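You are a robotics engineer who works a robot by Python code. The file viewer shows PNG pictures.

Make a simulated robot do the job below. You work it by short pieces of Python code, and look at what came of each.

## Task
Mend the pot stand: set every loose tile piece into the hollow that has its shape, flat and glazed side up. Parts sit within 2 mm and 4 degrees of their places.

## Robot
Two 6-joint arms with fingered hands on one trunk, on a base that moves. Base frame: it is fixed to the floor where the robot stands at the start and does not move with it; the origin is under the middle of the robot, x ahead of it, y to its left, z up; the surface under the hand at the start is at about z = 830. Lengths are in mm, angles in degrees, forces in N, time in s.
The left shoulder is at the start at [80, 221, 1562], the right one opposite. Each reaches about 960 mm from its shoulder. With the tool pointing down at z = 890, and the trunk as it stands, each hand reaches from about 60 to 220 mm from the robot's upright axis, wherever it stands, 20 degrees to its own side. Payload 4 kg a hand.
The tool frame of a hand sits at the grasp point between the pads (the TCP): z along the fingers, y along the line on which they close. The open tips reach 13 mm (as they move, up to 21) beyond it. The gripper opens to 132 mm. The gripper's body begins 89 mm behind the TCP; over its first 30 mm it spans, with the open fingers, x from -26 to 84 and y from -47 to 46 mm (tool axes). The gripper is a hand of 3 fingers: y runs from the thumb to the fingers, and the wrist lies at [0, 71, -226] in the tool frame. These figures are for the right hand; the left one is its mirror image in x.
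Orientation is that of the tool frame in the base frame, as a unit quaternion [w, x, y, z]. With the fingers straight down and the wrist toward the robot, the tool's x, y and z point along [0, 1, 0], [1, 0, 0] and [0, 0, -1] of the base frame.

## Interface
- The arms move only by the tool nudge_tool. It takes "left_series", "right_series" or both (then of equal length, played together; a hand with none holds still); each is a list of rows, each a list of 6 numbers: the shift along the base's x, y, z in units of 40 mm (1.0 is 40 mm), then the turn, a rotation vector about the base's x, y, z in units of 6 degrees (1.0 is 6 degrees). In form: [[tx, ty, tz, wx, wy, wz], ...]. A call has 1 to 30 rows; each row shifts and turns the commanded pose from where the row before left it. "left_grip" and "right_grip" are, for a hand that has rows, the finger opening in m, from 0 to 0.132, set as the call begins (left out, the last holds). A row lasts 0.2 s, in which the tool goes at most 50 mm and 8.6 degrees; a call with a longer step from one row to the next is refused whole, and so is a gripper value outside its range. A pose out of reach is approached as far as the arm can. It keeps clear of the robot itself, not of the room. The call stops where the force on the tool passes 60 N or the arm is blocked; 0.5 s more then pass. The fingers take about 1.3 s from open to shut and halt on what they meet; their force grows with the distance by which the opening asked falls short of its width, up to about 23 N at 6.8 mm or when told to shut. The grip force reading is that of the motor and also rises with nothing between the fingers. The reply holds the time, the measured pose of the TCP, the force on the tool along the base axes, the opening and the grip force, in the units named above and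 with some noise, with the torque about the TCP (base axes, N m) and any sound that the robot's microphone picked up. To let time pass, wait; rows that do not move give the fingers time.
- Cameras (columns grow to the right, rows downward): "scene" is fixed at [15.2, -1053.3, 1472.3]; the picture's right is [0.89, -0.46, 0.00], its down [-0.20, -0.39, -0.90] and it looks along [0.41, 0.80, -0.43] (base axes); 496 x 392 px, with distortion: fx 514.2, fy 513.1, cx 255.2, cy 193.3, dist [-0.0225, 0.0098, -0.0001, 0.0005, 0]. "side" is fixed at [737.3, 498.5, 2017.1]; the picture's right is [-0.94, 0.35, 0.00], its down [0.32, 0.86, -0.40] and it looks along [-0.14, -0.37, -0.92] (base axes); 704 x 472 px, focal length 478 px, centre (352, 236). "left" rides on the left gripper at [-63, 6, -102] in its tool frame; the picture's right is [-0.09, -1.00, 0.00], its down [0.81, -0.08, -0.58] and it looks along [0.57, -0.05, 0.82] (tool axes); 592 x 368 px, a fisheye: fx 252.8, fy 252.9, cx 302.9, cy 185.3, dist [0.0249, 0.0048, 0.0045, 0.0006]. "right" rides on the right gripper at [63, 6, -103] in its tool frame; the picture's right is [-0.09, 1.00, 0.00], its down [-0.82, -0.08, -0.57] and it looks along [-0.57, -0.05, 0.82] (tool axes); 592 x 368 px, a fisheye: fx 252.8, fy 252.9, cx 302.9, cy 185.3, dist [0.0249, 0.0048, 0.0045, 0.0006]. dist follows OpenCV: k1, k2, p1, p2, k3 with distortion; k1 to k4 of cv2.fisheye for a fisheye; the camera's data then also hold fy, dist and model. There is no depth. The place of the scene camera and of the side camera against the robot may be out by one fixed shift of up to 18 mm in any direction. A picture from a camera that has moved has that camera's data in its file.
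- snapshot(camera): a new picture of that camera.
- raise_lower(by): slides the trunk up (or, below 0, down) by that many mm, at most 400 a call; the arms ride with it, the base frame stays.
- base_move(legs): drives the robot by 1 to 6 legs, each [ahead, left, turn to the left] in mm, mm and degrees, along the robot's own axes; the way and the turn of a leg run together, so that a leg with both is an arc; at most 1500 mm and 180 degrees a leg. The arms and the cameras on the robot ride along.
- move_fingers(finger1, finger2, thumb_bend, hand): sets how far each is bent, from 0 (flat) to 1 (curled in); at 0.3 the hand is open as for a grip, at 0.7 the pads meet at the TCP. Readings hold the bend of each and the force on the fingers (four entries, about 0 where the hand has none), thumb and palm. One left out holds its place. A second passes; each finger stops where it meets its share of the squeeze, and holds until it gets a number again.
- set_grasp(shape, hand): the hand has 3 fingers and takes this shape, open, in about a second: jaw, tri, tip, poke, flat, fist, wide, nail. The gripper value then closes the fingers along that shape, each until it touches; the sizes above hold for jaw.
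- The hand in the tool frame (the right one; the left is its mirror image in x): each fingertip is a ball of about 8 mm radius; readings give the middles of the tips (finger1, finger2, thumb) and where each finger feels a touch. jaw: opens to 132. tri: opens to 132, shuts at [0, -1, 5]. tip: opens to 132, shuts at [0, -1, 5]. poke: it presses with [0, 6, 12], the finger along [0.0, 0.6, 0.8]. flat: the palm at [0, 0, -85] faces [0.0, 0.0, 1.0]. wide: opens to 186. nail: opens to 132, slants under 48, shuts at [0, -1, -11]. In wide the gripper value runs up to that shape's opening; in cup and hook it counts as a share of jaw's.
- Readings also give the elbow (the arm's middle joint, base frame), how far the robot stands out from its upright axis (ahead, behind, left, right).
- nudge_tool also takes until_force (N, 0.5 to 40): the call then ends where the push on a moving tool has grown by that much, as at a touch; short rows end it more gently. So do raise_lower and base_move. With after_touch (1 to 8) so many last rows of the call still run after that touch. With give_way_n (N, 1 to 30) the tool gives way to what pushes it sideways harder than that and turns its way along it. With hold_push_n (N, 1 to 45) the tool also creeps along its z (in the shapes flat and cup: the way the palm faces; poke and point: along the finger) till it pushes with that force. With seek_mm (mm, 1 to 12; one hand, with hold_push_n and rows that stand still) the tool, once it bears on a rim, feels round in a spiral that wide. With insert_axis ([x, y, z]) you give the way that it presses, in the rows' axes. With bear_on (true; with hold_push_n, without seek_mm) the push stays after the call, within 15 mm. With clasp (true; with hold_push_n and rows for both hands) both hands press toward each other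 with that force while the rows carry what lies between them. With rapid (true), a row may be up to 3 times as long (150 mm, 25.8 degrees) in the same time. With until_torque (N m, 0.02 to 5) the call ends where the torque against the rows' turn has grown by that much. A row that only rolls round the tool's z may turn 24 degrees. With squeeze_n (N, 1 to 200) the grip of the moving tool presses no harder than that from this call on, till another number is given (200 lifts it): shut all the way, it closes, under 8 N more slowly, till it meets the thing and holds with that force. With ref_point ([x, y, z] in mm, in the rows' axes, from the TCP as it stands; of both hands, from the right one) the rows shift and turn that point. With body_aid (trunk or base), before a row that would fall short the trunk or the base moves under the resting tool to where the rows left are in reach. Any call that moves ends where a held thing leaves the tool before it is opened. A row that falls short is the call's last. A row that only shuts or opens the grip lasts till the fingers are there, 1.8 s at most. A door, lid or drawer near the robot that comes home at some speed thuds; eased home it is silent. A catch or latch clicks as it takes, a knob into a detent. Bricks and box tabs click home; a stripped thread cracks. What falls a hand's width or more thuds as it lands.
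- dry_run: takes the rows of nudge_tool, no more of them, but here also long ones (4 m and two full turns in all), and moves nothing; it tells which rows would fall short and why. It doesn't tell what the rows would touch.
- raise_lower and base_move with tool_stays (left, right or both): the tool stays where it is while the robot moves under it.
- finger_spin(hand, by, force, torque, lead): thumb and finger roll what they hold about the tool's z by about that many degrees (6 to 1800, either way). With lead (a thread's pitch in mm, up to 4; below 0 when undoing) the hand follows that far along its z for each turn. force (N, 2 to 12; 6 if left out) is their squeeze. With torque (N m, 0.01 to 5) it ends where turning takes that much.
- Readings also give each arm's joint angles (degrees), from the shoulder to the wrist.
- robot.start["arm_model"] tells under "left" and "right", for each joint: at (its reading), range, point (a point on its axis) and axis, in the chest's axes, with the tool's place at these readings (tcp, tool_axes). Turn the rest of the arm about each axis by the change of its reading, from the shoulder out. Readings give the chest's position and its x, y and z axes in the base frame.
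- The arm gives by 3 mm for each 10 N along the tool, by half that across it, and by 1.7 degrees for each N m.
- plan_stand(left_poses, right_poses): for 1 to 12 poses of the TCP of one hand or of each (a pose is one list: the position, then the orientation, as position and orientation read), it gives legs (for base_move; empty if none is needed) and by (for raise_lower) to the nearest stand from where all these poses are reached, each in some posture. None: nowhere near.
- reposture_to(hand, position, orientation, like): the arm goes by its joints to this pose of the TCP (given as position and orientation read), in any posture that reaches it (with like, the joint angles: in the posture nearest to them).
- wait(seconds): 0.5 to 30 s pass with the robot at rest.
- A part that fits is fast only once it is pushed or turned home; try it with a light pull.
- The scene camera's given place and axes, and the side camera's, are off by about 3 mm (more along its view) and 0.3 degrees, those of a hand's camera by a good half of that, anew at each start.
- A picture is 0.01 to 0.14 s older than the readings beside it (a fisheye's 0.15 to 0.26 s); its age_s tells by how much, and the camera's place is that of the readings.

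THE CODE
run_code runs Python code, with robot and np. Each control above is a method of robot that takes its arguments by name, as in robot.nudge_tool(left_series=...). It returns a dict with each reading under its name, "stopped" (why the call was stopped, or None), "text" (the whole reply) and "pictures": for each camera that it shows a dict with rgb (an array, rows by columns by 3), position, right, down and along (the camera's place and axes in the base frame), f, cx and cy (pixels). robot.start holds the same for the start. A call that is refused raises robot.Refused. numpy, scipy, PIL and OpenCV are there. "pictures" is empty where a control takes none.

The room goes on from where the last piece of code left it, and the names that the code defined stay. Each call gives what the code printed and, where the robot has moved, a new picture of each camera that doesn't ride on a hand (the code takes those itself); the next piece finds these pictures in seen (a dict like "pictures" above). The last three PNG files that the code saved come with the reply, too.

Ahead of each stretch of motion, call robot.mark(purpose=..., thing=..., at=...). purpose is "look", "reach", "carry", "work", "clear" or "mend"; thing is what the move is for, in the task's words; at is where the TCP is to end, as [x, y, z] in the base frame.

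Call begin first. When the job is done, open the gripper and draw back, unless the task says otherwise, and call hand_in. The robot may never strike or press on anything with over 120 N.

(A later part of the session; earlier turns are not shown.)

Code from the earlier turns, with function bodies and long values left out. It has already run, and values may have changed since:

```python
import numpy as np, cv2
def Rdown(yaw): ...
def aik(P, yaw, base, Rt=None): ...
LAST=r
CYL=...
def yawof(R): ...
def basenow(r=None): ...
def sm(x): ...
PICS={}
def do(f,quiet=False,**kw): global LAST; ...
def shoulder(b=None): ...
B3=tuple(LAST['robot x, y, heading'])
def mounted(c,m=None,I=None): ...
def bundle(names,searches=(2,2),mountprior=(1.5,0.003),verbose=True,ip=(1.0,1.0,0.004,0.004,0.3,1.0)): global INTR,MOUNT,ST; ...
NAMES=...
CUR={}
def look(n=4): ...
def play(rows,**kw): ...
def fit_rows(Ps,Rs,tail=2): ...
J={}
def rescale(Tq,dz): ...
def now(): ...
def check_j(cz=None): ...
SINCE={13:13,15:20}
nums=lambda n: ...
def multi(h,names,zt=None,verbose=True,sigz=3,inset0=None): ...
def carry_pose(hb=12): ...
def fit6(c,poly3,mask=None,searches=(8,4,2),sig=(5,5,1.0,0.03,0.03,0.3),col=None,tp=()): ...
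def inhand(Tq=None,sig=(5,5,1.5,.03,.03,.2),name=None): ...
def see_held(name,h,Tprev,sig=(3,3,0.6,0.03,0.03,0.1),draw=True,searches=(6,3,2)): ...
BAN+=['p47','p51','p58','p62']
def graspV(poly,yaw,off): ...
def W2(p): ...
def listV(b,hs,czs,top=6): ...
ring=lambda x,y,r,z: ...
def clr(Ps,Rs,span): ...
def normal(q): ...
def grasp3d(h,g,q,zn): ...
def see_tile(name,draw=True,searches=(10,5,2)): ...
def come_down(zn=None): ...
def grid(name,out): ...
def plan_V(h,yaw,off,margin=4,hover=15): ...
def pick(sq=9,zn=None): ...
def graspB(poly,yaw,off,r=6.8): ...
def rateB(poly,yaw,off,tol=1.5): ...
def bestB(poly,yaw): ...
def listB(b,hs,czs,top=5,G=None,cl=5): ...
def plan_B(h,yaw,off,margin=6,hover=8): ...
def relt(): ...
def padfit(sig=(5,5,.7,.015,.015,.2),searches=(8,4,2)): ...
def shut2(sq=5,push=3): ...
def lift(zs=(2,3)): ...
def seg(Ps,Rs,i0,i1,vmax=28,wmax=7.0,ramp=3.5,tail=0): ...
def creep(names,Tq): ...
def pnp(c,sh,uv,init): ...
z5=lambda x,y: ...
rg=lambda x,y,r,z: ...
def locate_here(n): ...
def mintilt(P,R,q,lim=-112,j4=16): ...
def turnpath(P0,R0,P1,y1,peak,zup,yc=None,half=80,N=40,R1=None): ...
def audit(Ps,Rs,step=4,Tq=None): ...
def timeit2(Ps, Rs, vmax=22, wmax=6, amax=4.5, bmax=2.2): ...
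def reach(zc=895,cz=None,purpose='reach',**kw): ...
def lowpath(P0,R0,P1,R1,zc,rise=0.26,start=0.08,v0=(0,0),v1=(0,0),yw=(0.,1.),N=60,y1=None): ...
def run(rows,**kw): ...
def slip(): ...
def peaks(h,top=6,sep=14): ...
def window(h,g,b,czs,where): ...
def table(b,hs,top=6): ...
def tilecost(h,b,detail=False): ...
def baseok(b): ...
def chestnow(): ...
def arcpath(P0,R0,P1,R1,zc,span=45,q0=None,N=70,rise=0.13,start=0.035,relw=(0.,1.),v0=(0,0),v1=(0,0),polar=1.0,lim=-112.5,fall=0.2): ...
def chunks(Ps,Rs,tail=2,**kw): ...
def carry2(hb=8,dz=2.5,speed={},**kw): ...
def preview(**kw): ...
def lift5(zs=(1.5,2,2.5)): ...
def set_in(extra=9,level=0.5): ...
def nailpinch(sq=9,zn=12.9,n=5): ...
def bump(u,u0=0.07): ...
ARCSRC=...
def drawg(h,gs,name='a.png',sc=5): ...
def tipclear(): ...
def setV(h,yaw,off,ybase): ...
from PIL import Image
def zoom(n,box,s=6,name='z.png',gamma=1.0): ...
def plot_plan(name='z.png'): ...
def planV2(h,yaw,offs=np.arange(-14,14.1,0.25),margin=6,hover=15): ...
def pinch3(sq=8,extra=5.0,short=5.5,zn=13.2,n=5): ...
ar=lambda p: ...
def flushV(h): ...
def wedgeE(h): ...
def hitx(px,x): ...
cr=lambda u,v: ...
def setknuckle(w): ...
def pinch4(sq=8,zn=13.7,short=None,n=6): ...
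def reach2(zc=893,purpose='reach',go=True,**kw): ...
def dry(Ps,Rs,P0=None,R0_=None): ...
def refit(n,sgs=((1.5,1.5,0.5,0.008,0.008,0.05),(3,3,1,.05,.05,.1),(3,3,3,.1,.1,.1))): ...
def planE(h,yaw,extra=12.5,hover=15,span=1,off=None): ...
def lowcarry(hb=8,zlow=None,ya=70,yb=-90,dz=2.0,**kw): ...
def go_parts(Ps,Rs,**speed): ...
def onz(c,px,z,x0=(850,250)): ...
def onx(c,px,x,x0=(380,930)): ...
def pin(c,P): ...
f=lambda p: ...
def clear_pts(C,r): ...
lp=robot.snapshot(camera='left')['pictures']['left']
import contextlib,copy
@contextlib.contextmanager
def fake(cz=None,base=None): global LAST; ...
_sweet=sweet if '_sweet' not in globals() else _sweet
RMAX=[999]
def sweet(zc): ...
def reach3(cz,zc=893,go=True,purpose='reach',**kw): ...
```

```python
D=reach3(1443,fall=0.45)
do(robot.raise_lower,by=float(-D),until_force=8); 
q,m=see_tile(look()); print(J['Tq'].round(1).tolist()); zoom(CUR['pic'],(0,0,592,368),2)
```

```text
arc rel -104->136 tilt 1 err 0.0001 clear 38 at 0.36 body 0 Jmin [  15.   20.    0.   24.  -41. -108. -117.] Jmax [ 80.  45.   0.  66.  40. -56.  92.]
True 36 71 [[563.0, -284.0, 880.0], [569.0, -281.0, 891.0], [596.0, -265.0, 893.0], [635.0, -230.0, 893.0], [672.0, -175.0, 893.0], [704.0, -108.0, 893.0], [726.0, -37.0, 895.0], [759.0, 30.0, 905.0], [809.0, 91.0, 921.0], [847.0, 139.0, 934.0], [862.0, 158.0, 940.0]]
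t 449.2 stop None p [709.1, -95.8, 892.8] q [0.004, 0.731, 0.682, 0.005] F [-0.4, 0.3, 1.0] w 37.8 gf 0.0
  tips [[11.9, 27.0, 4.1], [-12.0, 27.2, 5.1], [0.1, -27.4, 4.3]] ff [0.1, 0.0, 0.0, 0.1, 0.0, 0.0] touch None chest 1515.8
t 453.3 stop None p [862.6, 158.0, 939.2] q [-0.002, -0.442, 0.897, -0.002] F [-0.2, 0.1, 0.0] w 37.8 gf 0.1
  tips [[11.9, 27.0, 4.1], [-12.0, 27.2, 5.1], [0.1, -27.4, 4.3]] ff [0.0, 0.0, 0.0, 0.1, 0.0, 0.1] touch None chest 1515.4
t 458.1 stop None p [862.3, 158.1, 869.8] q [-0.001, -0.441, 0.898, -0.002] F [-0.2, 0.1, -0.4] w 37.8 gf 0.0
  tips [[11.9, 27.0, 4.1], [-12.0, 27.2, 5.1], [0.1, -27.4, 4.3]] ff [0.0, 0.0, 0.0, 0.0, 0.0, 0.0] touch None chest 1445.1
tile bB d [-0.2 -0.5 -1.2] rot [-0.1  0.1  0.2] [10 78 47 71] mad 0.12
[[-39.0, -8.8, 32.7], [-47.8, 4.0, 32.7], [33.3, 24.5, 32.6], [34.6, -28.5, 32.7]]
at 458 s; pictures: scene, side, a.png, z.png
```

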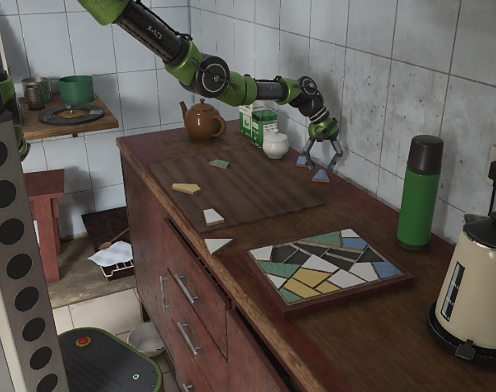

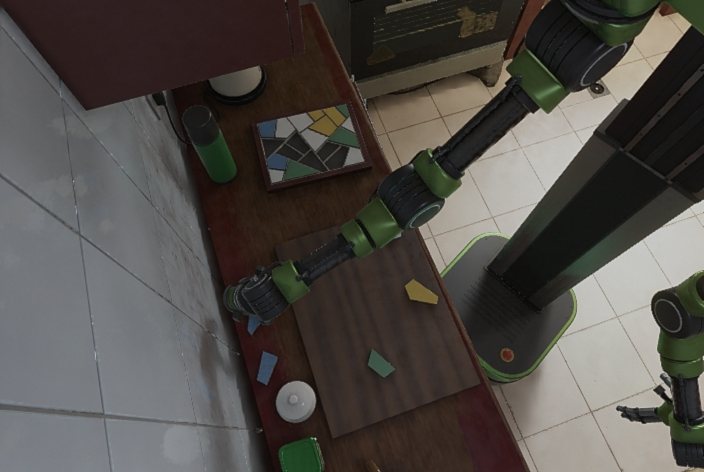

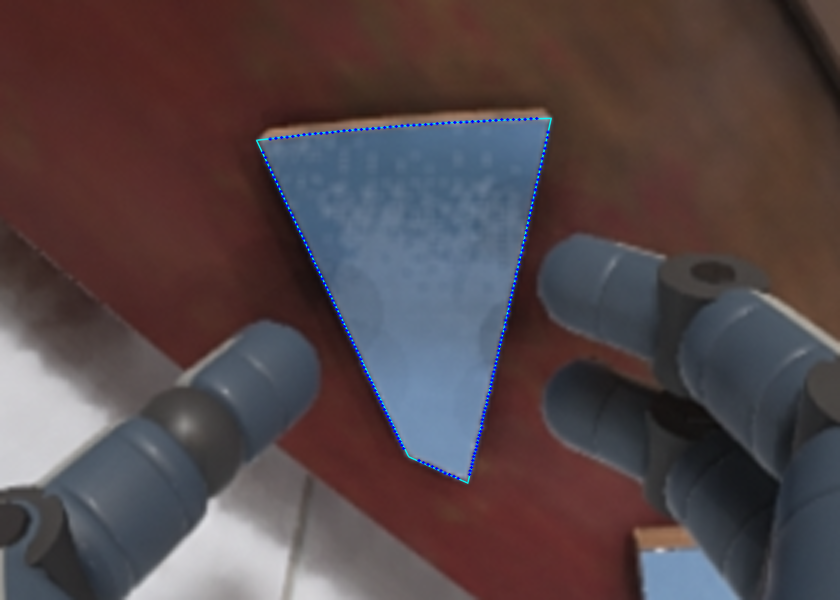

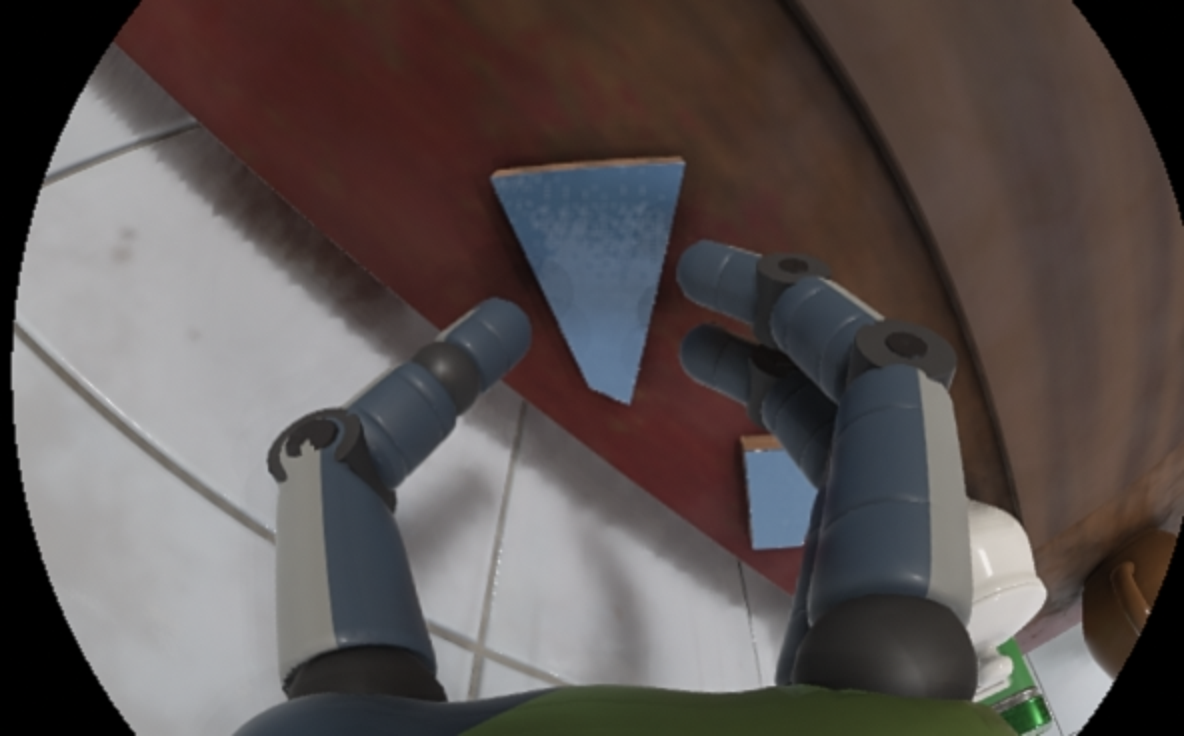

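```python
c=mounted(PICS[CUR['pic']])
print([(x,onx(c,(477/2-.25,650/2-.25),x,(200,910)).round().tolist(),onx(c,(757/2,680/2),x,(400,900)).round().tolist()) for x in (918,940,959,975)])
ok=pinch4(sq=9,zn=13.4,short=None)
if ok:
    robot.mark(purpose='carry',thing=NAMES[J['k']],at=np.r_[J['g']['mid'],868].round().tolist()); lift5(); print(J['Tq'].round(1).tolist())
```

```text
[(918, [918.0, 174.0, 926.0], [918.0, 312.0, 899.0]), (940, [940.0, 188.0, 916.0], [940.0, 357.0, 882.0]), (959, [959.0, 200.0, 906.0], [959.0, 396.0, 868.0]), (975, [975.0, 210.0, 899.0], [975.0, 429.0, 855.0])]
down d [-0.2  0.4 -0.6] [ 0.   0.  -0.1] z 12.80 [10 71 47 59] mad 0.14 ff [0.1, 0.0, 0.0, 0.0, 0.0, 0.0] z read 849.6
held d [ 0.4 -0.2 -1.1] [0. 0. 0.] top z under tips [12.3 12.4 12.3] [10 72 47 57] mad 0.13 touch off []
t 461.8 stop None p [861.0, 157.6, 851.1] q [-0.001, -0.441, 0.898, -0.003] F [-1.0, -0.1, 3.4] w 25.3 gf 9.0
  tips [[11.9, 20.8, 4.9], [-12.1, 15.5, 5.5], [-0.1, -21.5, 2.7]] ff [3.3, 3.4, 0.0, 0.0, 6.2, 0.1] touch [[15.2, 20.0, 12.8], [-9.4, 13.8, 12.6], [3.9, -21.0, 12.8]] chest 1443.8
   rel [[3.3, -0.8, 7.9], [2.7, -1.7, 7.1], [4.0, 0.5, 10.1]] ff [3.3 3.4 6.2]
   meanF [-0.35, 0.54, 1.78]
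held d [ 0.4  0.1 -0.4] [0.  0.  0.6] top z under tips [13.6 13.7 13.6] [10 32 47 49] mad 0.11 touch off [-0.1  0.2 -0.2]
[[-40.3, -10.5, 13.7], [-49.2, 2.1, 13.7], [31.7, 23.7, 13.6], [33.6, -29.3, 13.5]]
nails engaged True
t 463.2 stop None p [861.5, 156.1, 856.6] q [-0.001, -0.441, 0.898, -0.002] F [0.0, 0.4, -1.1] w 24.8 gf 9.3
  tips [[11.9, 20.8, 4.9], [-11.6, 15.3, 5.2], [-0.1, -21.5, 2.7]] ff [3.1, 2.7, 0.0, 0.0, 6.1, 0.0] touch [[15.1, 19.7, 12.1], [-7.3, 14.0, 13.0], [5.4, -22.3, 13.0]] chest 1444.9
   rel [[3.2, -1.1, 7.2], [4.3, -1.3, 7.8], [5.5, -0.8, 10.3]] ff [3.1 2.7 6.1]
held d [0.1 0.  0.4] [-0.1  0.  -0.2] top z under tips [13.9 14.  14. ] [10 33 47 49] mad 0.11 touch off [-0.3 -0.2  0.6]
holding True
[[-40.2, -10.3, 14.1], [-49.1, 2.3, 14.1], [31.9, 23.6, 13.9], [33.6, -29.4, 13.9]]
at 463 s; pictures: scene, side, c.png
```

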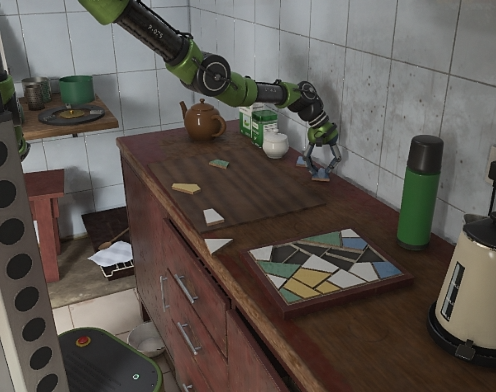

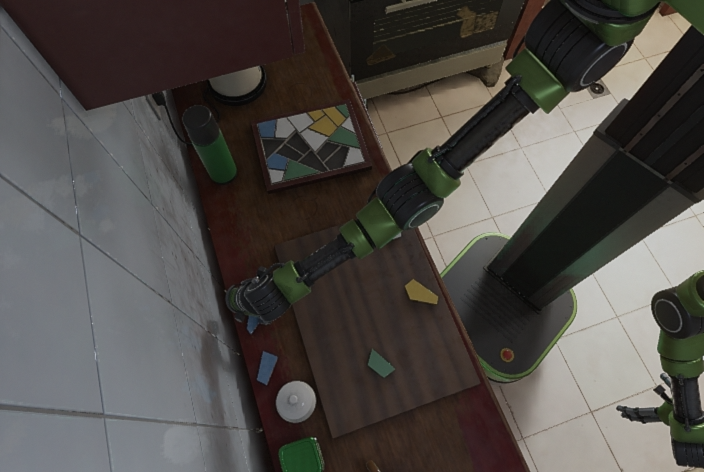

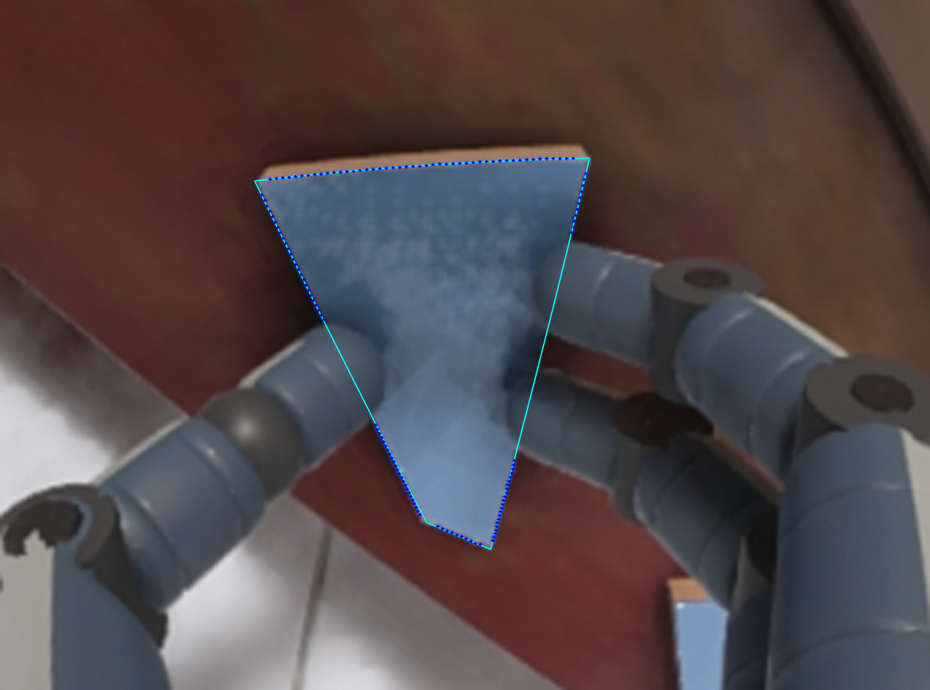

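```python
def pull_in(P1,rel,by,**kw):
    S=shoulder(); az=np.degrees(np.arctan2(P1[1]-S[1],P1[0]-S[0])); P0,Rr0=now(); sp=np.linalg.norm(J['Tq'][:,:2],axis=1).max()
    Ps,Rs=arcpath(P0,Rr0,np.array(P1,float),Rdown(az+rel),P1[2],span=sp,**kw); print(np.array(Ps)[::7].round().tolist())
    b=basenow(); q,ok,E,W=aik(P1,az+rel,(*b[:3],b[3]+by)); print('after raise',ok,q.round())
    if not (J['arcok'] and ok): raise RuntimeError('no')
    for p in chunks(Ps,Rs,tail=0): run(p)
    r=do(robot.raise_lower,by=float(by),tool_stays='right'); relt(); inhand(sig=(2,2,1.5,.02,.02,.1)); print(J['Tq'].round(1).tolist())
setknuckle(25); J['usetouch']=False
pull_in([755,105,870],100,48,rise=0.35,polar=0.5)
```

```text
arc rel 136->100 tilt 0 err 0.0001 clear 42 at 0.00 body 0 Jmin [  15.   26.    0.   34.  -40.  -89. -116.] Jmax [ 17.  43.   0.  66. -36. -54. -93.]
[[861.0, 157.0, 856.0], [859.0, 156.0, 859.0], [852.0, 153.0, 865.0], [841.0, 147.0, 869.0], [827.0, 139.0, 870.0], [811.0, 131.0, 870.0], [795.0, 123.0, 870.0], [779.0, 116.0, 870.0], [767.0, 110.0, 870.0], [758.0, 106.0, 870.0], [755.0, 105.0, 870.0]]
after raise True [ 16.  28.   0.  55. -40. -83. -87.]
t 465.8 stop None p [753.8, 104.0, 870.8] q [-0.002, -0.106, 0.994, 0.004] F [-0.3, 0.1, -1.1] w 24.3 gf 6.5
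  tips [[11.9, 20.8, 4.9], [-11.6, 15.3, 5.2], [-0.1, -21.5, 2.7]] ff [1.8, 1.6, 0.1, 0.0, 3.6, 0.1] touch [[16.1, 19.8, 13.6], [-7.6, 14.7, 14.3], [4.9, -22.3, 14.1]] chest 1444.9
t 467.1 stop None p [753.3, 104.1, 871.0] q [-0.003, -0.106, 0.994, 0.002] F [0.1, 0.6, -0.3] w 24.3 gf 6.2
  tips [[11.9, 20.8, 4.9], [-11.6, 15.3, 5.2], [-0.1, -21.5, 2.7]] ff [1.9, 1.7, 0.1, 0.0, 3.5, 0.0] touch [[16.6, 20.1, 13.3], [-6.9, 14.4, 14.7], [5.2, -22.2, 14.6]] chest 1490.4
   rel [[4.7, -0.7, 8.4], [4.7, -0.9, 9.5], [5.3, -0.7, 11.9]] ff [1.9 1.7 3.5]
held d [-0.  -0.3  0.5] [0.3 0.2 0.1] top z under tips [14.5 14.7 14.4] [10 37 47 48] mad 0.11 touch off [-0.1  0.4  0.4]
[[-40.2, -10.7, 14.7], [-49.1, 2.0, 14.8], [31.8, 23.4, 14.4], [33.6, -29.7, 14.1]]
at 467 s; pictures: scene, side, c.png
```

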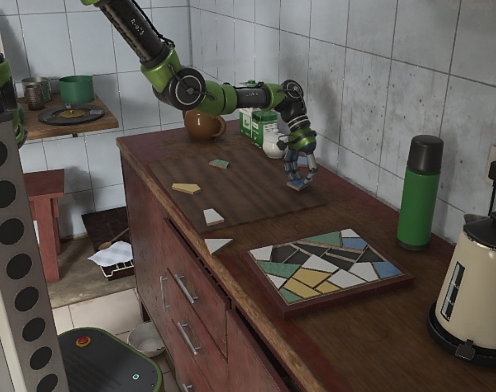

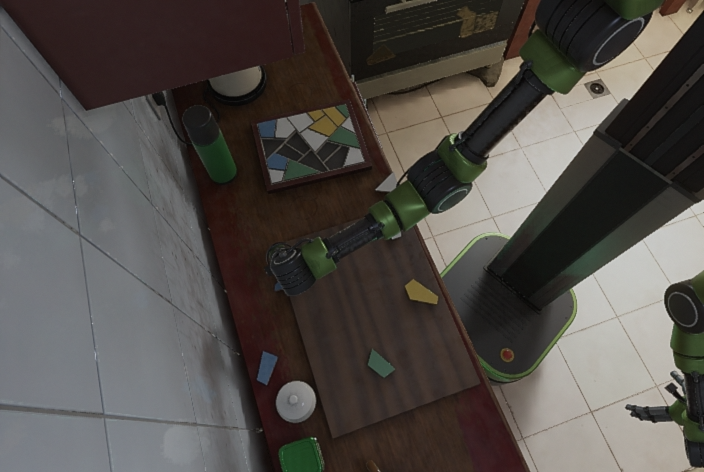

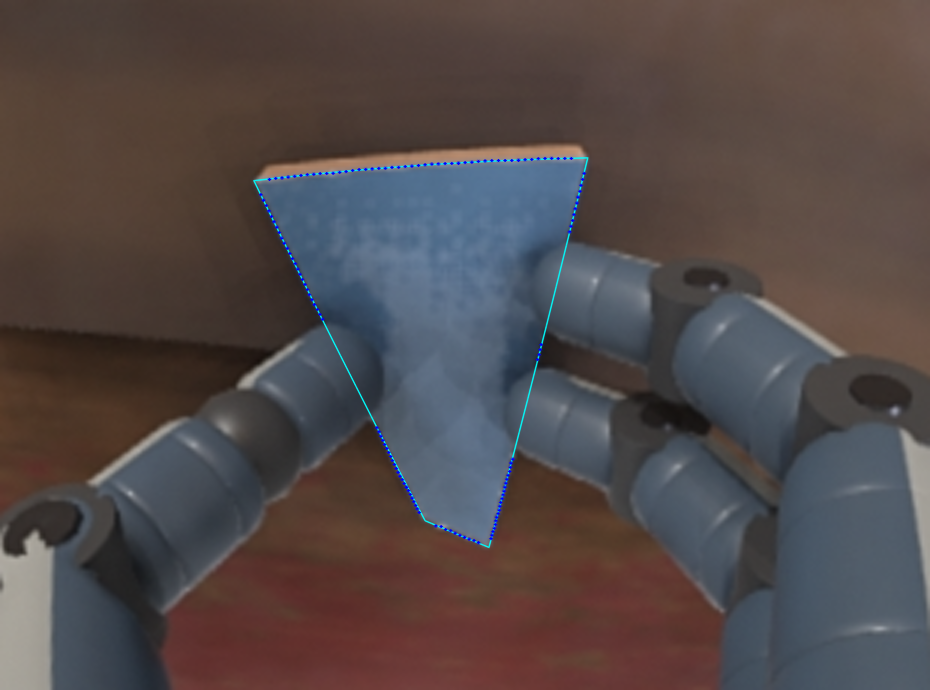

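```python
J['Tq']=rescale(J['Tq'],-0.4)
def carry3(hb=8,dz=2.5,speed={},go=True,**kw):
    P1,R1_=carry_pose(hb); P0,Rr0=now(); sp=max(np.linalg.norm(J['Tq'][:,:2],axis=1).max(),J['g']['w']/2+10)
    Ps,Rs=arcpath(P0,Rr0,P1,R1_,P1[2]+dz,span=sp,**kw); print(np.array(Ps)[::7].round().tolist(),[len(p) for p in chunks(Ps,Rs,**speed)])
    if not go: return Ps,Rs
    if not J['arcok']: raise RuntimeError('arc not ok')
    return go_parts(Ps,Rs,**speed)
carry3(rise=0.3)
```

```text
arc rel 100->-112 tilt 1 err 0.0001 clear 36 at 0.65 body 0 Jmin [  16.   12.    0.   23.  -40. -109.  -88.] Jmax [ 72.  47.   0.  80.  40. -83. 102.]
[[754.0, 106.0, 872.0], [754.0, 101.0, 875.0], [752.0, 76.0, 881.0], [747.0, 35.0, 884.0], [740.0, -15.0, 884.0], [726.0, -71.0, 885.0], [707.0, -126.0, 884.0], [679.0, -172.0, 884.0], [636.0, -198.0, 884.0], [601.0, -208.0, 883.0], [588.0, -210.0, 881.0]] [21, 22]
t 471.7 stop None p [722.5, -89.0, 881.5] q [0.006, 0.857, 0.516, 0.006] F [0.2, 0.0, -1.1] w 24.2 gf 5.9
  tips [[11.9, 20.8, 4.9], [-11.6, 15.3, 5.2], [-0.1, -21.5, 2.7]] ff [1.6, 1.5, 0.1, 0.0, 3.2, 0.0] touch [[15.8, 19.8, 13.5], [-6.6, 13.8, 13.6], [4.9, -22.7, 13.4]] chest 1494.0
t 476.1 stop None p [588.5, -211.0, 879.5] q [-0.001, 0.868, -0.497, 0.0] F [0.1, -0.4, 0.0] w 24.1 gf 5.9
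  tips [[11.9, 20.8, 4.9], [-11.6, 15.3, 5.2], [-0.1, -21.5, 2.7]] ff [1.4, 1.5, 0.1, 0.1, 3.0, 0.0] touch [[16.5, 19.7, 14.4], [-6.8, 14.0, 13.8], [5.2, -22.1, 14.3]] chest 1494.4
   rel [[4.6, -1.1, 9.5], [4.8, -1.3, 8.6], [5.3, -0.6, 11.6]] ff [1.4 1.5 3. ]
p189 in hand d [0.4  0.18 0.08] [0.2 0.5 0. ] [10 27 47 30] mad 0.22 ztool 14.2 | cam [-0.9 -0.9  0.1] 108 428 mad 0.24
   need [-0.34  1.57] dyaw -0.14 tilt [-0.8  0.1] hb [8.  7.8 8.2 8.8] gaps [ 3.   1.4 -0.   2.2] tcp [ 587.8 -211.3  881.6] ff [1.4 1.5 3. ]
at 476 s; pictures: scene, side, a.png
```

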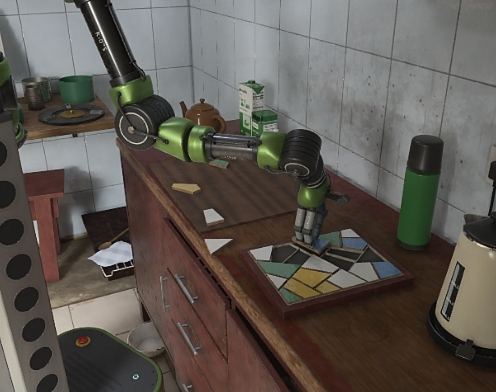

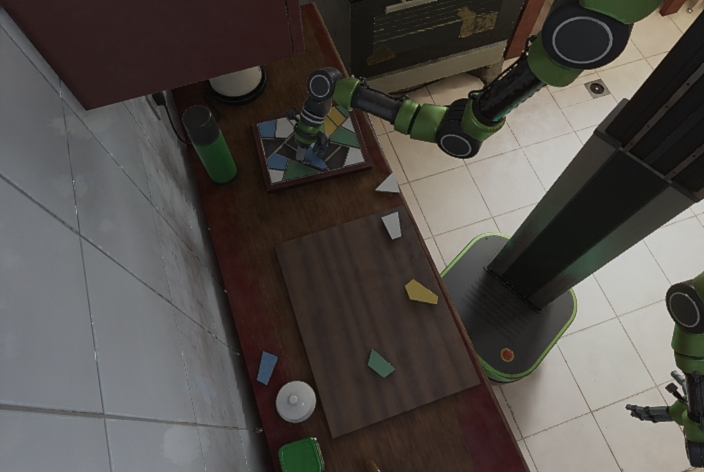

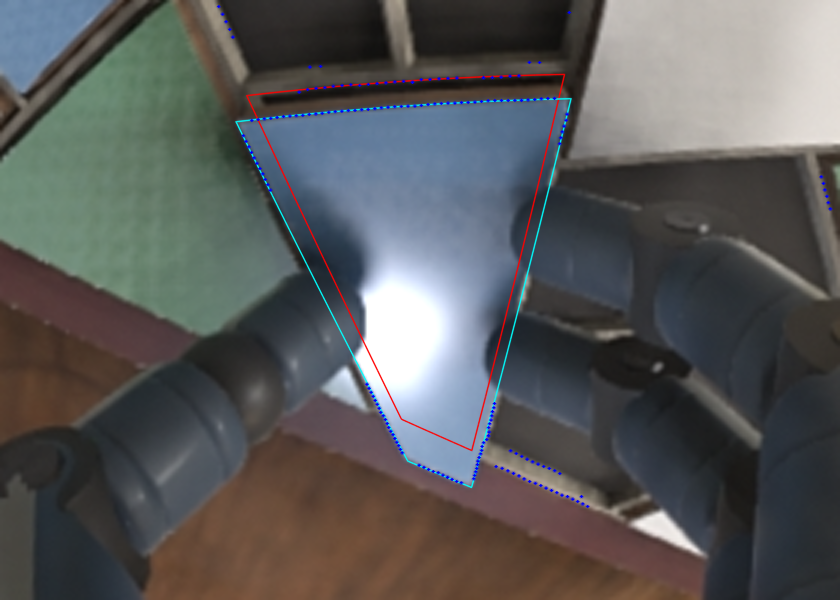

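```python
d=set_in(extra=10,level=0.6)
```

```text
p190 in hand d [ 0.01 -0.09  0.04] [0.  0.1 0.1] [10 26 47 29] mad 0.17 ztool 14.2 | cam [-0.5 -0.4 -0.3] 117 417 mad 0.18
   need [0.6  0.26] dyaw 0.52 tilt [-0.5  0.6] hb [1.5 1.4 2.3 2.5] gaps [1.4 0.6 1.3 2. ] tcp [ 586.9 -209.8  875.5] ff [1.5 1.5 3. ]
   cmd [-0.14  1.56 -6.03  0.04  0.49 -0.14] got [-0.86  1.51 -6.17]
p191 in hand d [-0.    0.    0.01] [ 0.  0. -0.] [10 26 47 30] mad 0.14 ztool 14.3 | cam [-1.9 -0.4  0.4] 122 416 mad 0.27
   need [-0.31  0.2 ] dyaw -0.05 tilt [-0.4  0.6] hb [1.5 1.4 2.3 2.4] gaps [1.6 1.8 1.1 1.4] tcp [ 587.9 -209.8  875.5] ff [1.4 1.5 3. ]
   cmd [ 0.44  0.17  0.12 -0.    0.    0.39] got [0.94 0.02 0.01]
p192 in hand d [ 0.   -0.01  0.05] [0.3 0.1 0.1] [10 26 47 30] mad 0.14 ztool 14.3 | cam [-0.2 -0.7  0.6] 111 408 mad 0.24
   need [-0.37 -0.16] dyaw 0.12 tilt [-0.7  0.6] hb [-3.1 -3.3 -2.2 -1.9] gaps [1.2 1.9 1.4 1.2] tcp [ 587.9 -209.4  871. ] ff [1.5 1.5 3.1]
   sunk got [ 0.    0.39 -4.51]
t 481.5 stop None p [588.1, -210.0, 878.5] q [0.005, 0.868, -0.497, -0.002] F [-0.1, -0.4, 0.1] w 34.4 gf 0.0
  tips [[12.6, 25.0, 5.2], [-12.1, 25.1, 5.0], [0.0, -27.4, 4.6]] ff [0.0, 0.0, 0.0, 0.0, 0.0, 0.0] touch None chest 1494.4
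p193 H3 free: d [ 0.29 -0.08 -0.11] [ 0.1 -0.2  0.6] res 0.17 | flat: d [ 0.31 -0.11] yaw 0.7 res 0.19 [10 78 47 33] | ribs 141 426 mad 0.36
at 482 s; pictures: scene, side, a.png, b.png
```

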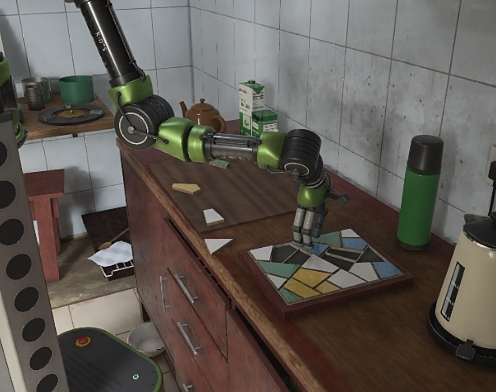

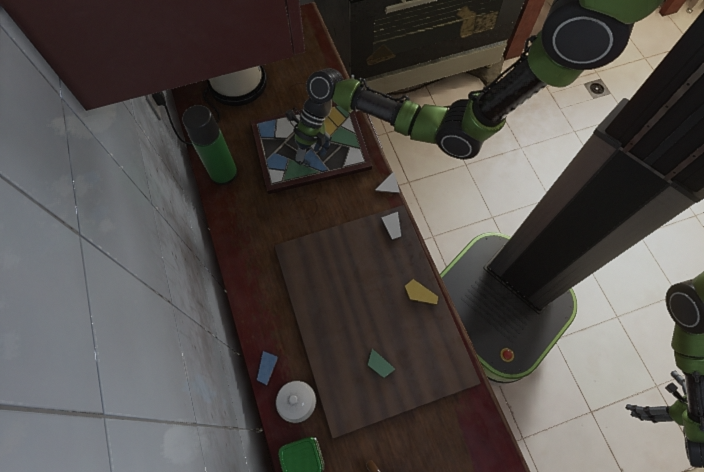

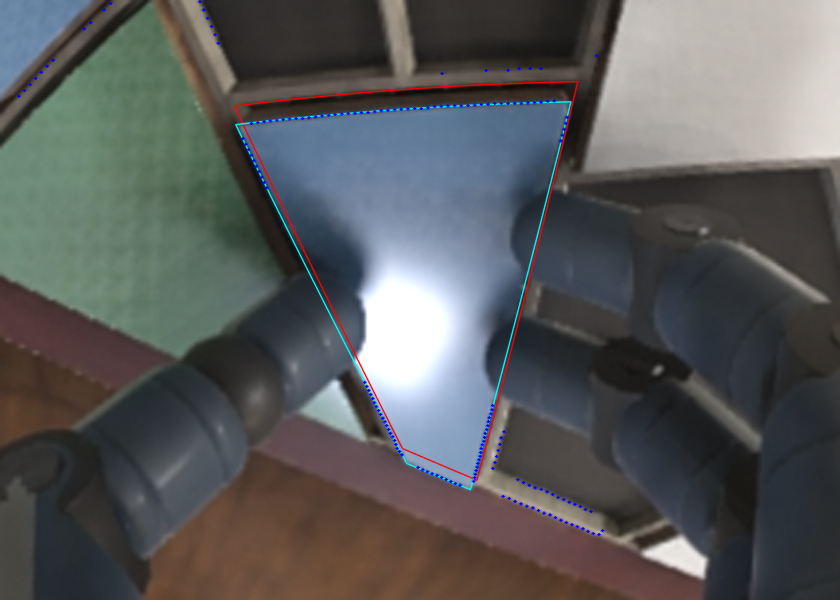

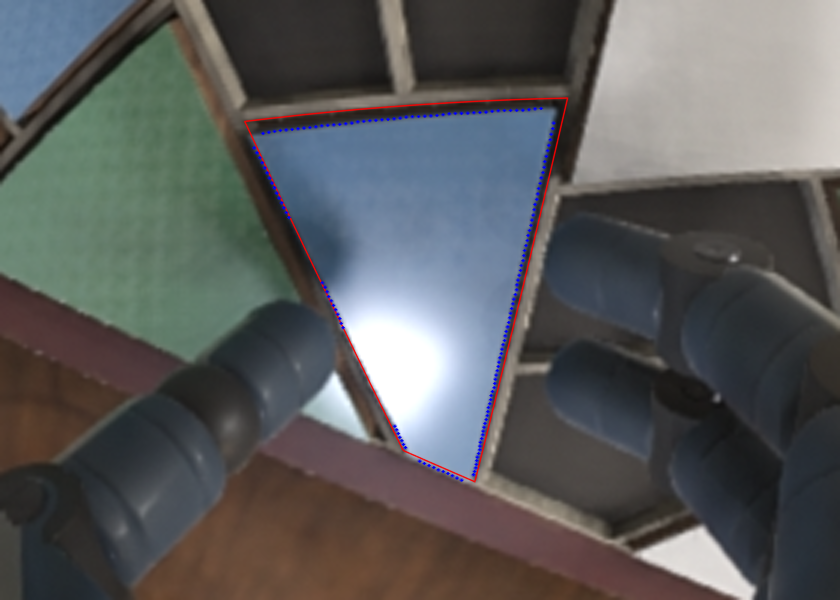

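```python
for n in ('p189','p193'):
    if n not in BAN: BAN.append(n)
bundle(BAN,searches=(2,2),ip=(0.5,0.5,0.002,0.002,0.3,1.0),verbose=False)
for h in (4,16,20,19,3): multi(h,[n for n in BAN if nums(n)>=SINCE[h]])
planE(7,-141,hover=20); tipclear(); check_j(1355)
_=reach3(1355,go=False,fall=0.5)
```

```text
z 850.64 w 2.38 wb 1.30 h 4.87 mount [-0.3   0.61 -1.04] [-0.   -0.17 -0.12] intr [-0.2133 -0.6995  0.0016 -0.0011 -0.0146  0.0796]
H4 views 7 dxy [-0.53  0.2 ] ztop 854.62 tilt [ 0.5 -0.5] yaw -0.4 inset 0.15 mad 0.30
H16 views 5 dxy [-0.02  0.54] ztop 854.84 tilt [0.4 0.8] yaw 0.2 inset 0.02 mad 0.27
H20 views 5 dxy [0.09 0.32] ztop 855.07 tilt [ 0.2 -0. ] yaw -0.7 inset 0.05 mad 0.32
H19 views 3 dxy [0.24 0.98] ztop 854.25 tilt [0.2 0.2] yaw -0.2 inset -0.05 mad 0.27
H3 views 1 dxy [ 0.92 -1.19] ztop 857.01 tilt [-0.3 -0.7] yaw 0.6 inset 0.45 mad 0.12
bA yaw -141.0 off -1.0 w 33.6 ang 6 worst 6 ds 2.3 com 2.5 nang [5. 5. 6.] edges [1, 1, 3] cost 7
open 29.1
tips to other tiles []
  hover True [   4.   52.    0.   36.  -35.  -67. -116.] clear 15 body 0
  pick True [   4.   53.    0.   31.  -36.  -64. -113.] clear 7 body 0
  over True [  72.   28.    0.   79.   41. -100.  105.] clear 104 body 0
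  place True [ 72.  27.   0.  77.  40. -98. 104.] clear 104 body 0
arc rel -112->129 tilt 1 err 0.0001 clear 25 at 1.00 body 0 Jmin [   4.   13.    0.   23.  -40. -111. -115.] Jmax [ 71.  52.   0.  80.  39. -66. 102.]
True 36 139 [[588.0, -210.0, 880.0], [595.0, -208.0, 891.0], [631.0, -196.0, 893.0], [682.0, -164.0, 893.0], [719.0, -103.0, 893.0], [741.0, -27.0, 893.0], [751.0, 52.0, 905.0], [772.0, 128.0, 934.0], [821.0, 203.0, 969.0], [861.0, 264.0, 998.0], [875.0, 289.0, 1010.0]]
at 482 s; pictures: none, as the robot has not moved
```

```python
D=reach3(1355,fall=0.5)
do(robot.raise_lower,by=float(-D)); do(robot.wait,quiet=True,seconds=0.5)
q,m=see_tile(look()); print(J['Tq'].round(1).tolist()); zoom(CUR['pic'],(0,0,592,368),2)
```

```text
arc rel -112->129 tilt 1 err 0.0001 clear 25 at 1.00 body 0 Jmin [   4.   13.    0.   23.  -40. -111. -115.] Jmax [ 71.  52.   0.  80.  39. -66. 102.]
True 36 139 [[588.0, -210.0, 880.0], [595.0, -208.0, 891.0], [631.0, -196.0, 893.0], [682.0, -164.0, 893.0], [719.0, -103.0, 893.0], [741.0, -27.0, 893.0], [751.0, 52.0, 905.0], [772.0, 128.0, 934.0], [821.0, 203.0, 969.0], [861.0, 264.0, 998.0], [875.0, 289.0, 1010.0]]
t 485.7 stop None p [746.0, -13.6, 893.3] q [0.007, 0.718, 0.696, 0.003] F [-0.2, -0.1, 0.8] w 28.3 gf 0.0
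  tips [[12.9, 24.0, 5.0], [-11.6, 21.9, 6.0], [-0.1, -22.8, 3.5]] ff [0.1, 0.0, 0.0, 0.1, 0.1, 0.1] touch None chest 1492.7
t 490.5 stop None p [876.8, 289.4, 1010.4] q [0.0, -0.47, 0.883, 0.001] F [-0.1, -1.2, 0.0] w 28.3 gf 0.1
  tips [[12.9, 24.0, 5.0], [-11.6, 21.9, 6.0], [-0.1, -22.8, 3.5]] ff [0.0, 0.0, 0.0, 0.0, 0.1, 0.1] touch None chest 1493.6
t 492.7 stop None p [876.0, 289.3, 870.9] q [0.0, -0.47, 0.883, 0.001] F [-0.1, -0.2, -0.2] w 28.3 gf 0.0
  tips [[12.9, 24.0, 5.0], [-11.6, 21.9, 6.0], [-0.1, -22.8, 3.5]] ff [0.0, 0.0, 0.0, 0.1, 0.0, 0.0] touch None chest 1355.7
tile bA d [-0.8  0.1 -0.1] rot [ 0.  -0.  -0.1] [20 62 33 62] mad 0.14
[[-29.6, -13.5, 34.0], [-34.3, 11.3, 34.0], [32.8, 18.1, 33.8], [37.8, -20.2, 33.8]]
at 493 s; pictures: scene, side, a.png, z.png
```

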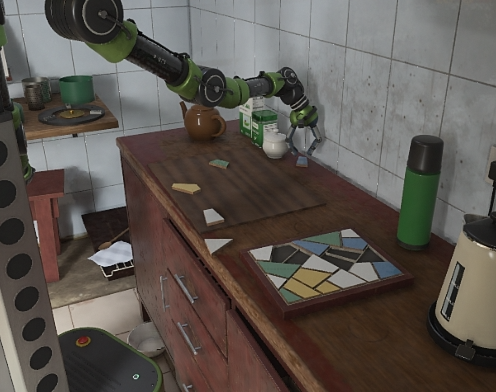

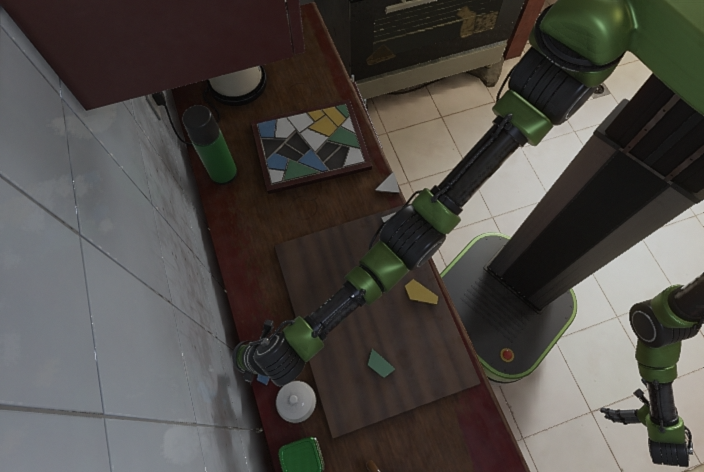

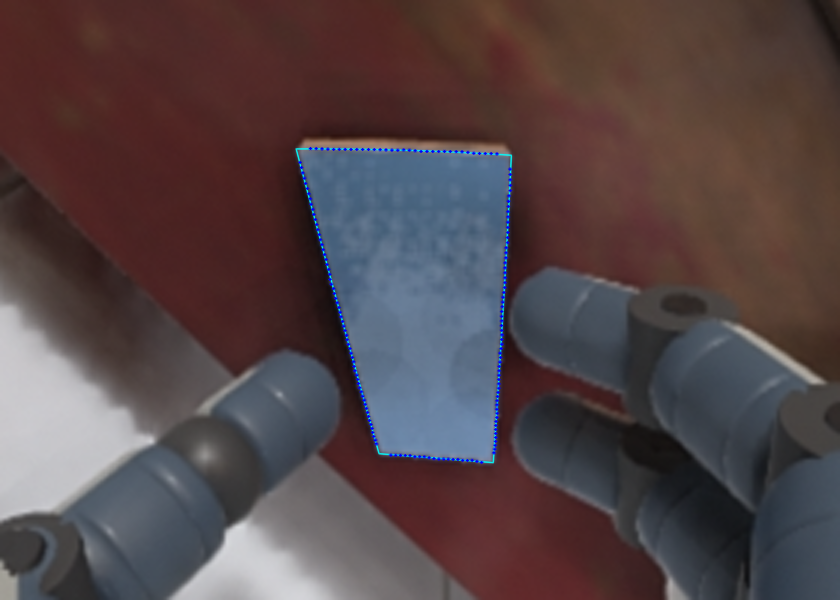

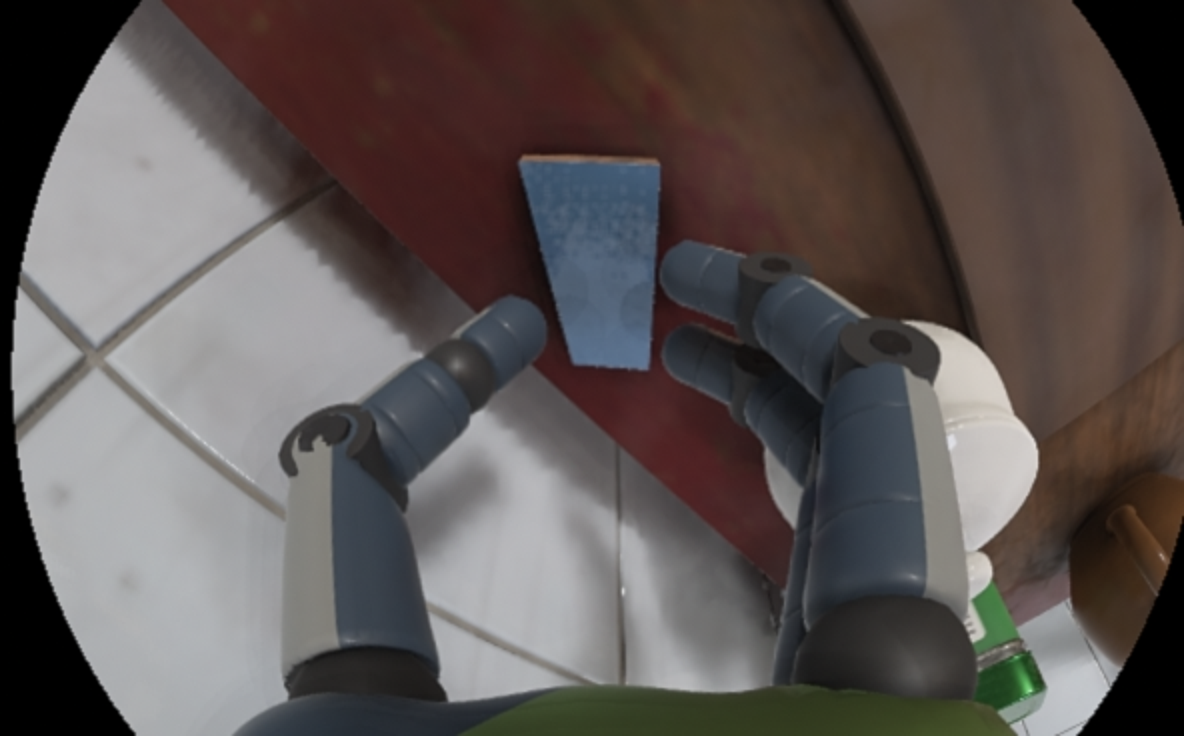

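```python
ok=pinch4(sq=8,zn=13.5,short=None)
if ok:
    robot.mark(purpose='carry',thing=NAMES[J['k']],at=np.r_[J['g']['mid'],868].round().tolist()); lift5(); print(J['Tq'].round(1).tolist())
```

```text
down d [-0.4  0.2  0.1] [-0.  -0.1 -0.1] z 13.58 [20 51 33 46] mad 0.19 ff [0.0, 0.1, 0.0, 0.0, 0.0, 0.1] z read 851.0
t 496.3 stop None p [873.2, 288.0, 851.6] q [0.0, -0.466, 0.885, -0.001] F [0.5, 0.2, 1.1] w 18.0 gf 8.4
  tips [[12.1, 16.8, 5.6], [-12.5, 15.9, 4.8], [0.3, -16.7, 4.2]] ff [3.1, 3.0, 0.0, 0.1, 6.5, 0.0] touch [[16.1, 16.0, 13.0], [-7.6, 13.1, 12.9], [5.0, -17.5, 14.0]] chest 1355.7
   rel [[4.0, -0.8, 7.4], [4.9, -2.8, 8.1], [4.7, -0.8, 9.8]] ff [3.1 3.  6.5]
   meanF [0.07, -0.31, 1.49]
held d [ 0.3 -0.2  0.3] [-0.  -0.1  0.2] top z under tips [14.3 14.3 14.3] [20 14 33 37] mad 0.15 touch off [-0.1 -0.7 -0.4]
[[-32.7, -14.8, 14.2], [-37.4, 10.1, 14.2], [29.7, 16.7, 14.4], [34.7, -21.6, 14.4]]
nails engaged True
t 497.4 stop None p [873.0, 286.4, 857.8] q [0.0, -0.466, 0.885, 0.0] F [0.5, -0.4, -0.5] w 17.8 gf 8.0
  tips [[12.1, 16.8, 5.6], [-12.5, 15.9, 4.8], [0.3, -16.7, 4.2]] ff [3.3, 2.9, 0.0, 0.0, 5.8, 0.1] touch [[15.5, 15.4, 12.2], [-7.6, 12.1, 13.2], [4.8, -18.9, 14.0]] chest 1355.7
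   rel [[3.4, -1.4, 6.6], [4.9, -3.8, 8.4], [4.5, -2.2, 9.8]] ff [3.3 2.9 5.8]
held d [-0.1 -0.1  0.2] [-0.4  0.  -0.1] top z under tips [14.4 14.4 14.6] [20 14 33 37] mad 0.16 touch off [-0.5 -1.6  0.9]
holding True
[[-32.8, -14.9, 14.6], [-37.5, 10.0, 14.4], [29.6, 16.6, 14.5], [34.6, -21.7, 14.8]]
at 497 s; pictures: scene, side, c.png
```

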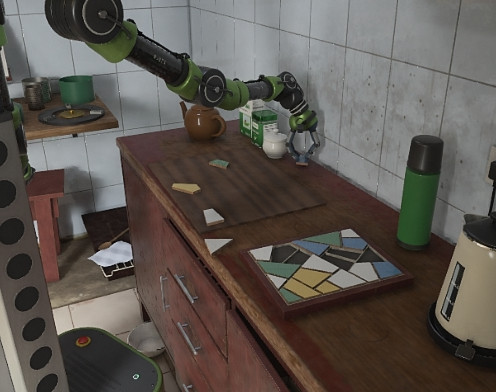

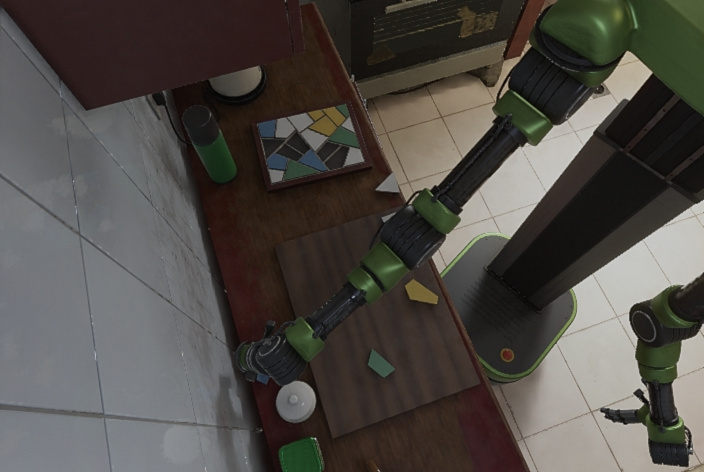

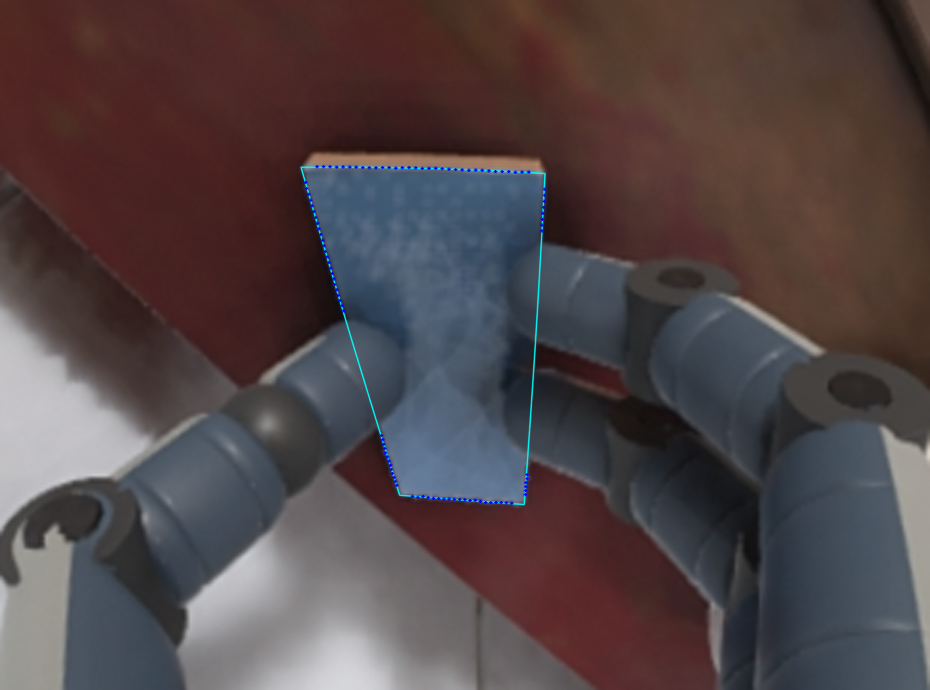

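```python
setknuckle(45)
table((90,100,0),[2,8,9,18],top=4)
print(baseok((90,100,0)),baseok(B3))
```

```text
2 y5 [458. 246.] r 466 -> 360
    V y 118 o -4 w47 n[26 33  1] c 5 | rel  -20 ->  129 | pick 1540-1560 (clear 285) place 1300-1580
    E y -48 o  1 w46 n[13 13 12] c10 | rel  174 ->  -36 | pick - (clear 293) place -
    E y 134 o  2 w44 n[10 10 15] c13 | rel   -4 ->  146 | pick - (clear 289) place 1300-1580
    V y  52 o -5 w83 n[33 36  2] c23 | rel  -86 ->   65 | pick 1380-1580 (clear 282) place 1520-1580
8 wD [452.  46.] r 327 -> 469
    E y-156 o  0 w40 n[ 8  8 10] c 3 | rel  143 -> -136 | pick 1300-1580 (clear 402) place 1300-1580
    E y  24 o -2 w41 n[10 10  8] c 3 | rel  -37 ->   44 | pick - (clear 345) place 1540-1580
    E y -60 o  2 w69 n[2 2 1] c11 | rel -121 ->  -40 | pick 1300-1580 (clear 362) place 1540-1580
9 wE [413. -74.] r 247 -> 546
    V y -58 o -2 w47 n[53 54  0] c 6 | rel  108 ->  -38 | pick 1340-1580 (clear 375) place -
    V y 176 o  6 w51 n[72 54  1] c13 | rel  -18 -> -164 | pick - (clear 306) place 1320-1580
    V y  66 o -5 w52 n[56 71  2] c13 | rel -128 ->   85 | pick 1320-1580 (clear 341) place 1340-1520
18 gA [620. 375.] r 669 -> 387
    E y -60 o  2 w35 n[2 2 1] c 1 | rel  -18 ->  -43 | pick - (clear 102) place 1580-1580
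    E y 120 o -2 w35 n[1 1 2] c 1 | rel  162 ->  137 | pick 1300-1460 (clear 107) place 1300-1580
    V y  54 o -3 w57 n[65 38  0] c14 | rel   96 ->   71 | pick 1300-1340 (clear 115) place 1500-1580
    V y-170 o  1 w61 n[44 71  6] c20 | rel -128 -> -153 | pick 1300-1420 (clear 97) place 1300-1580
380.0 380.16343760309724
at 497 s; pictures: none, as the robot has not moved
```

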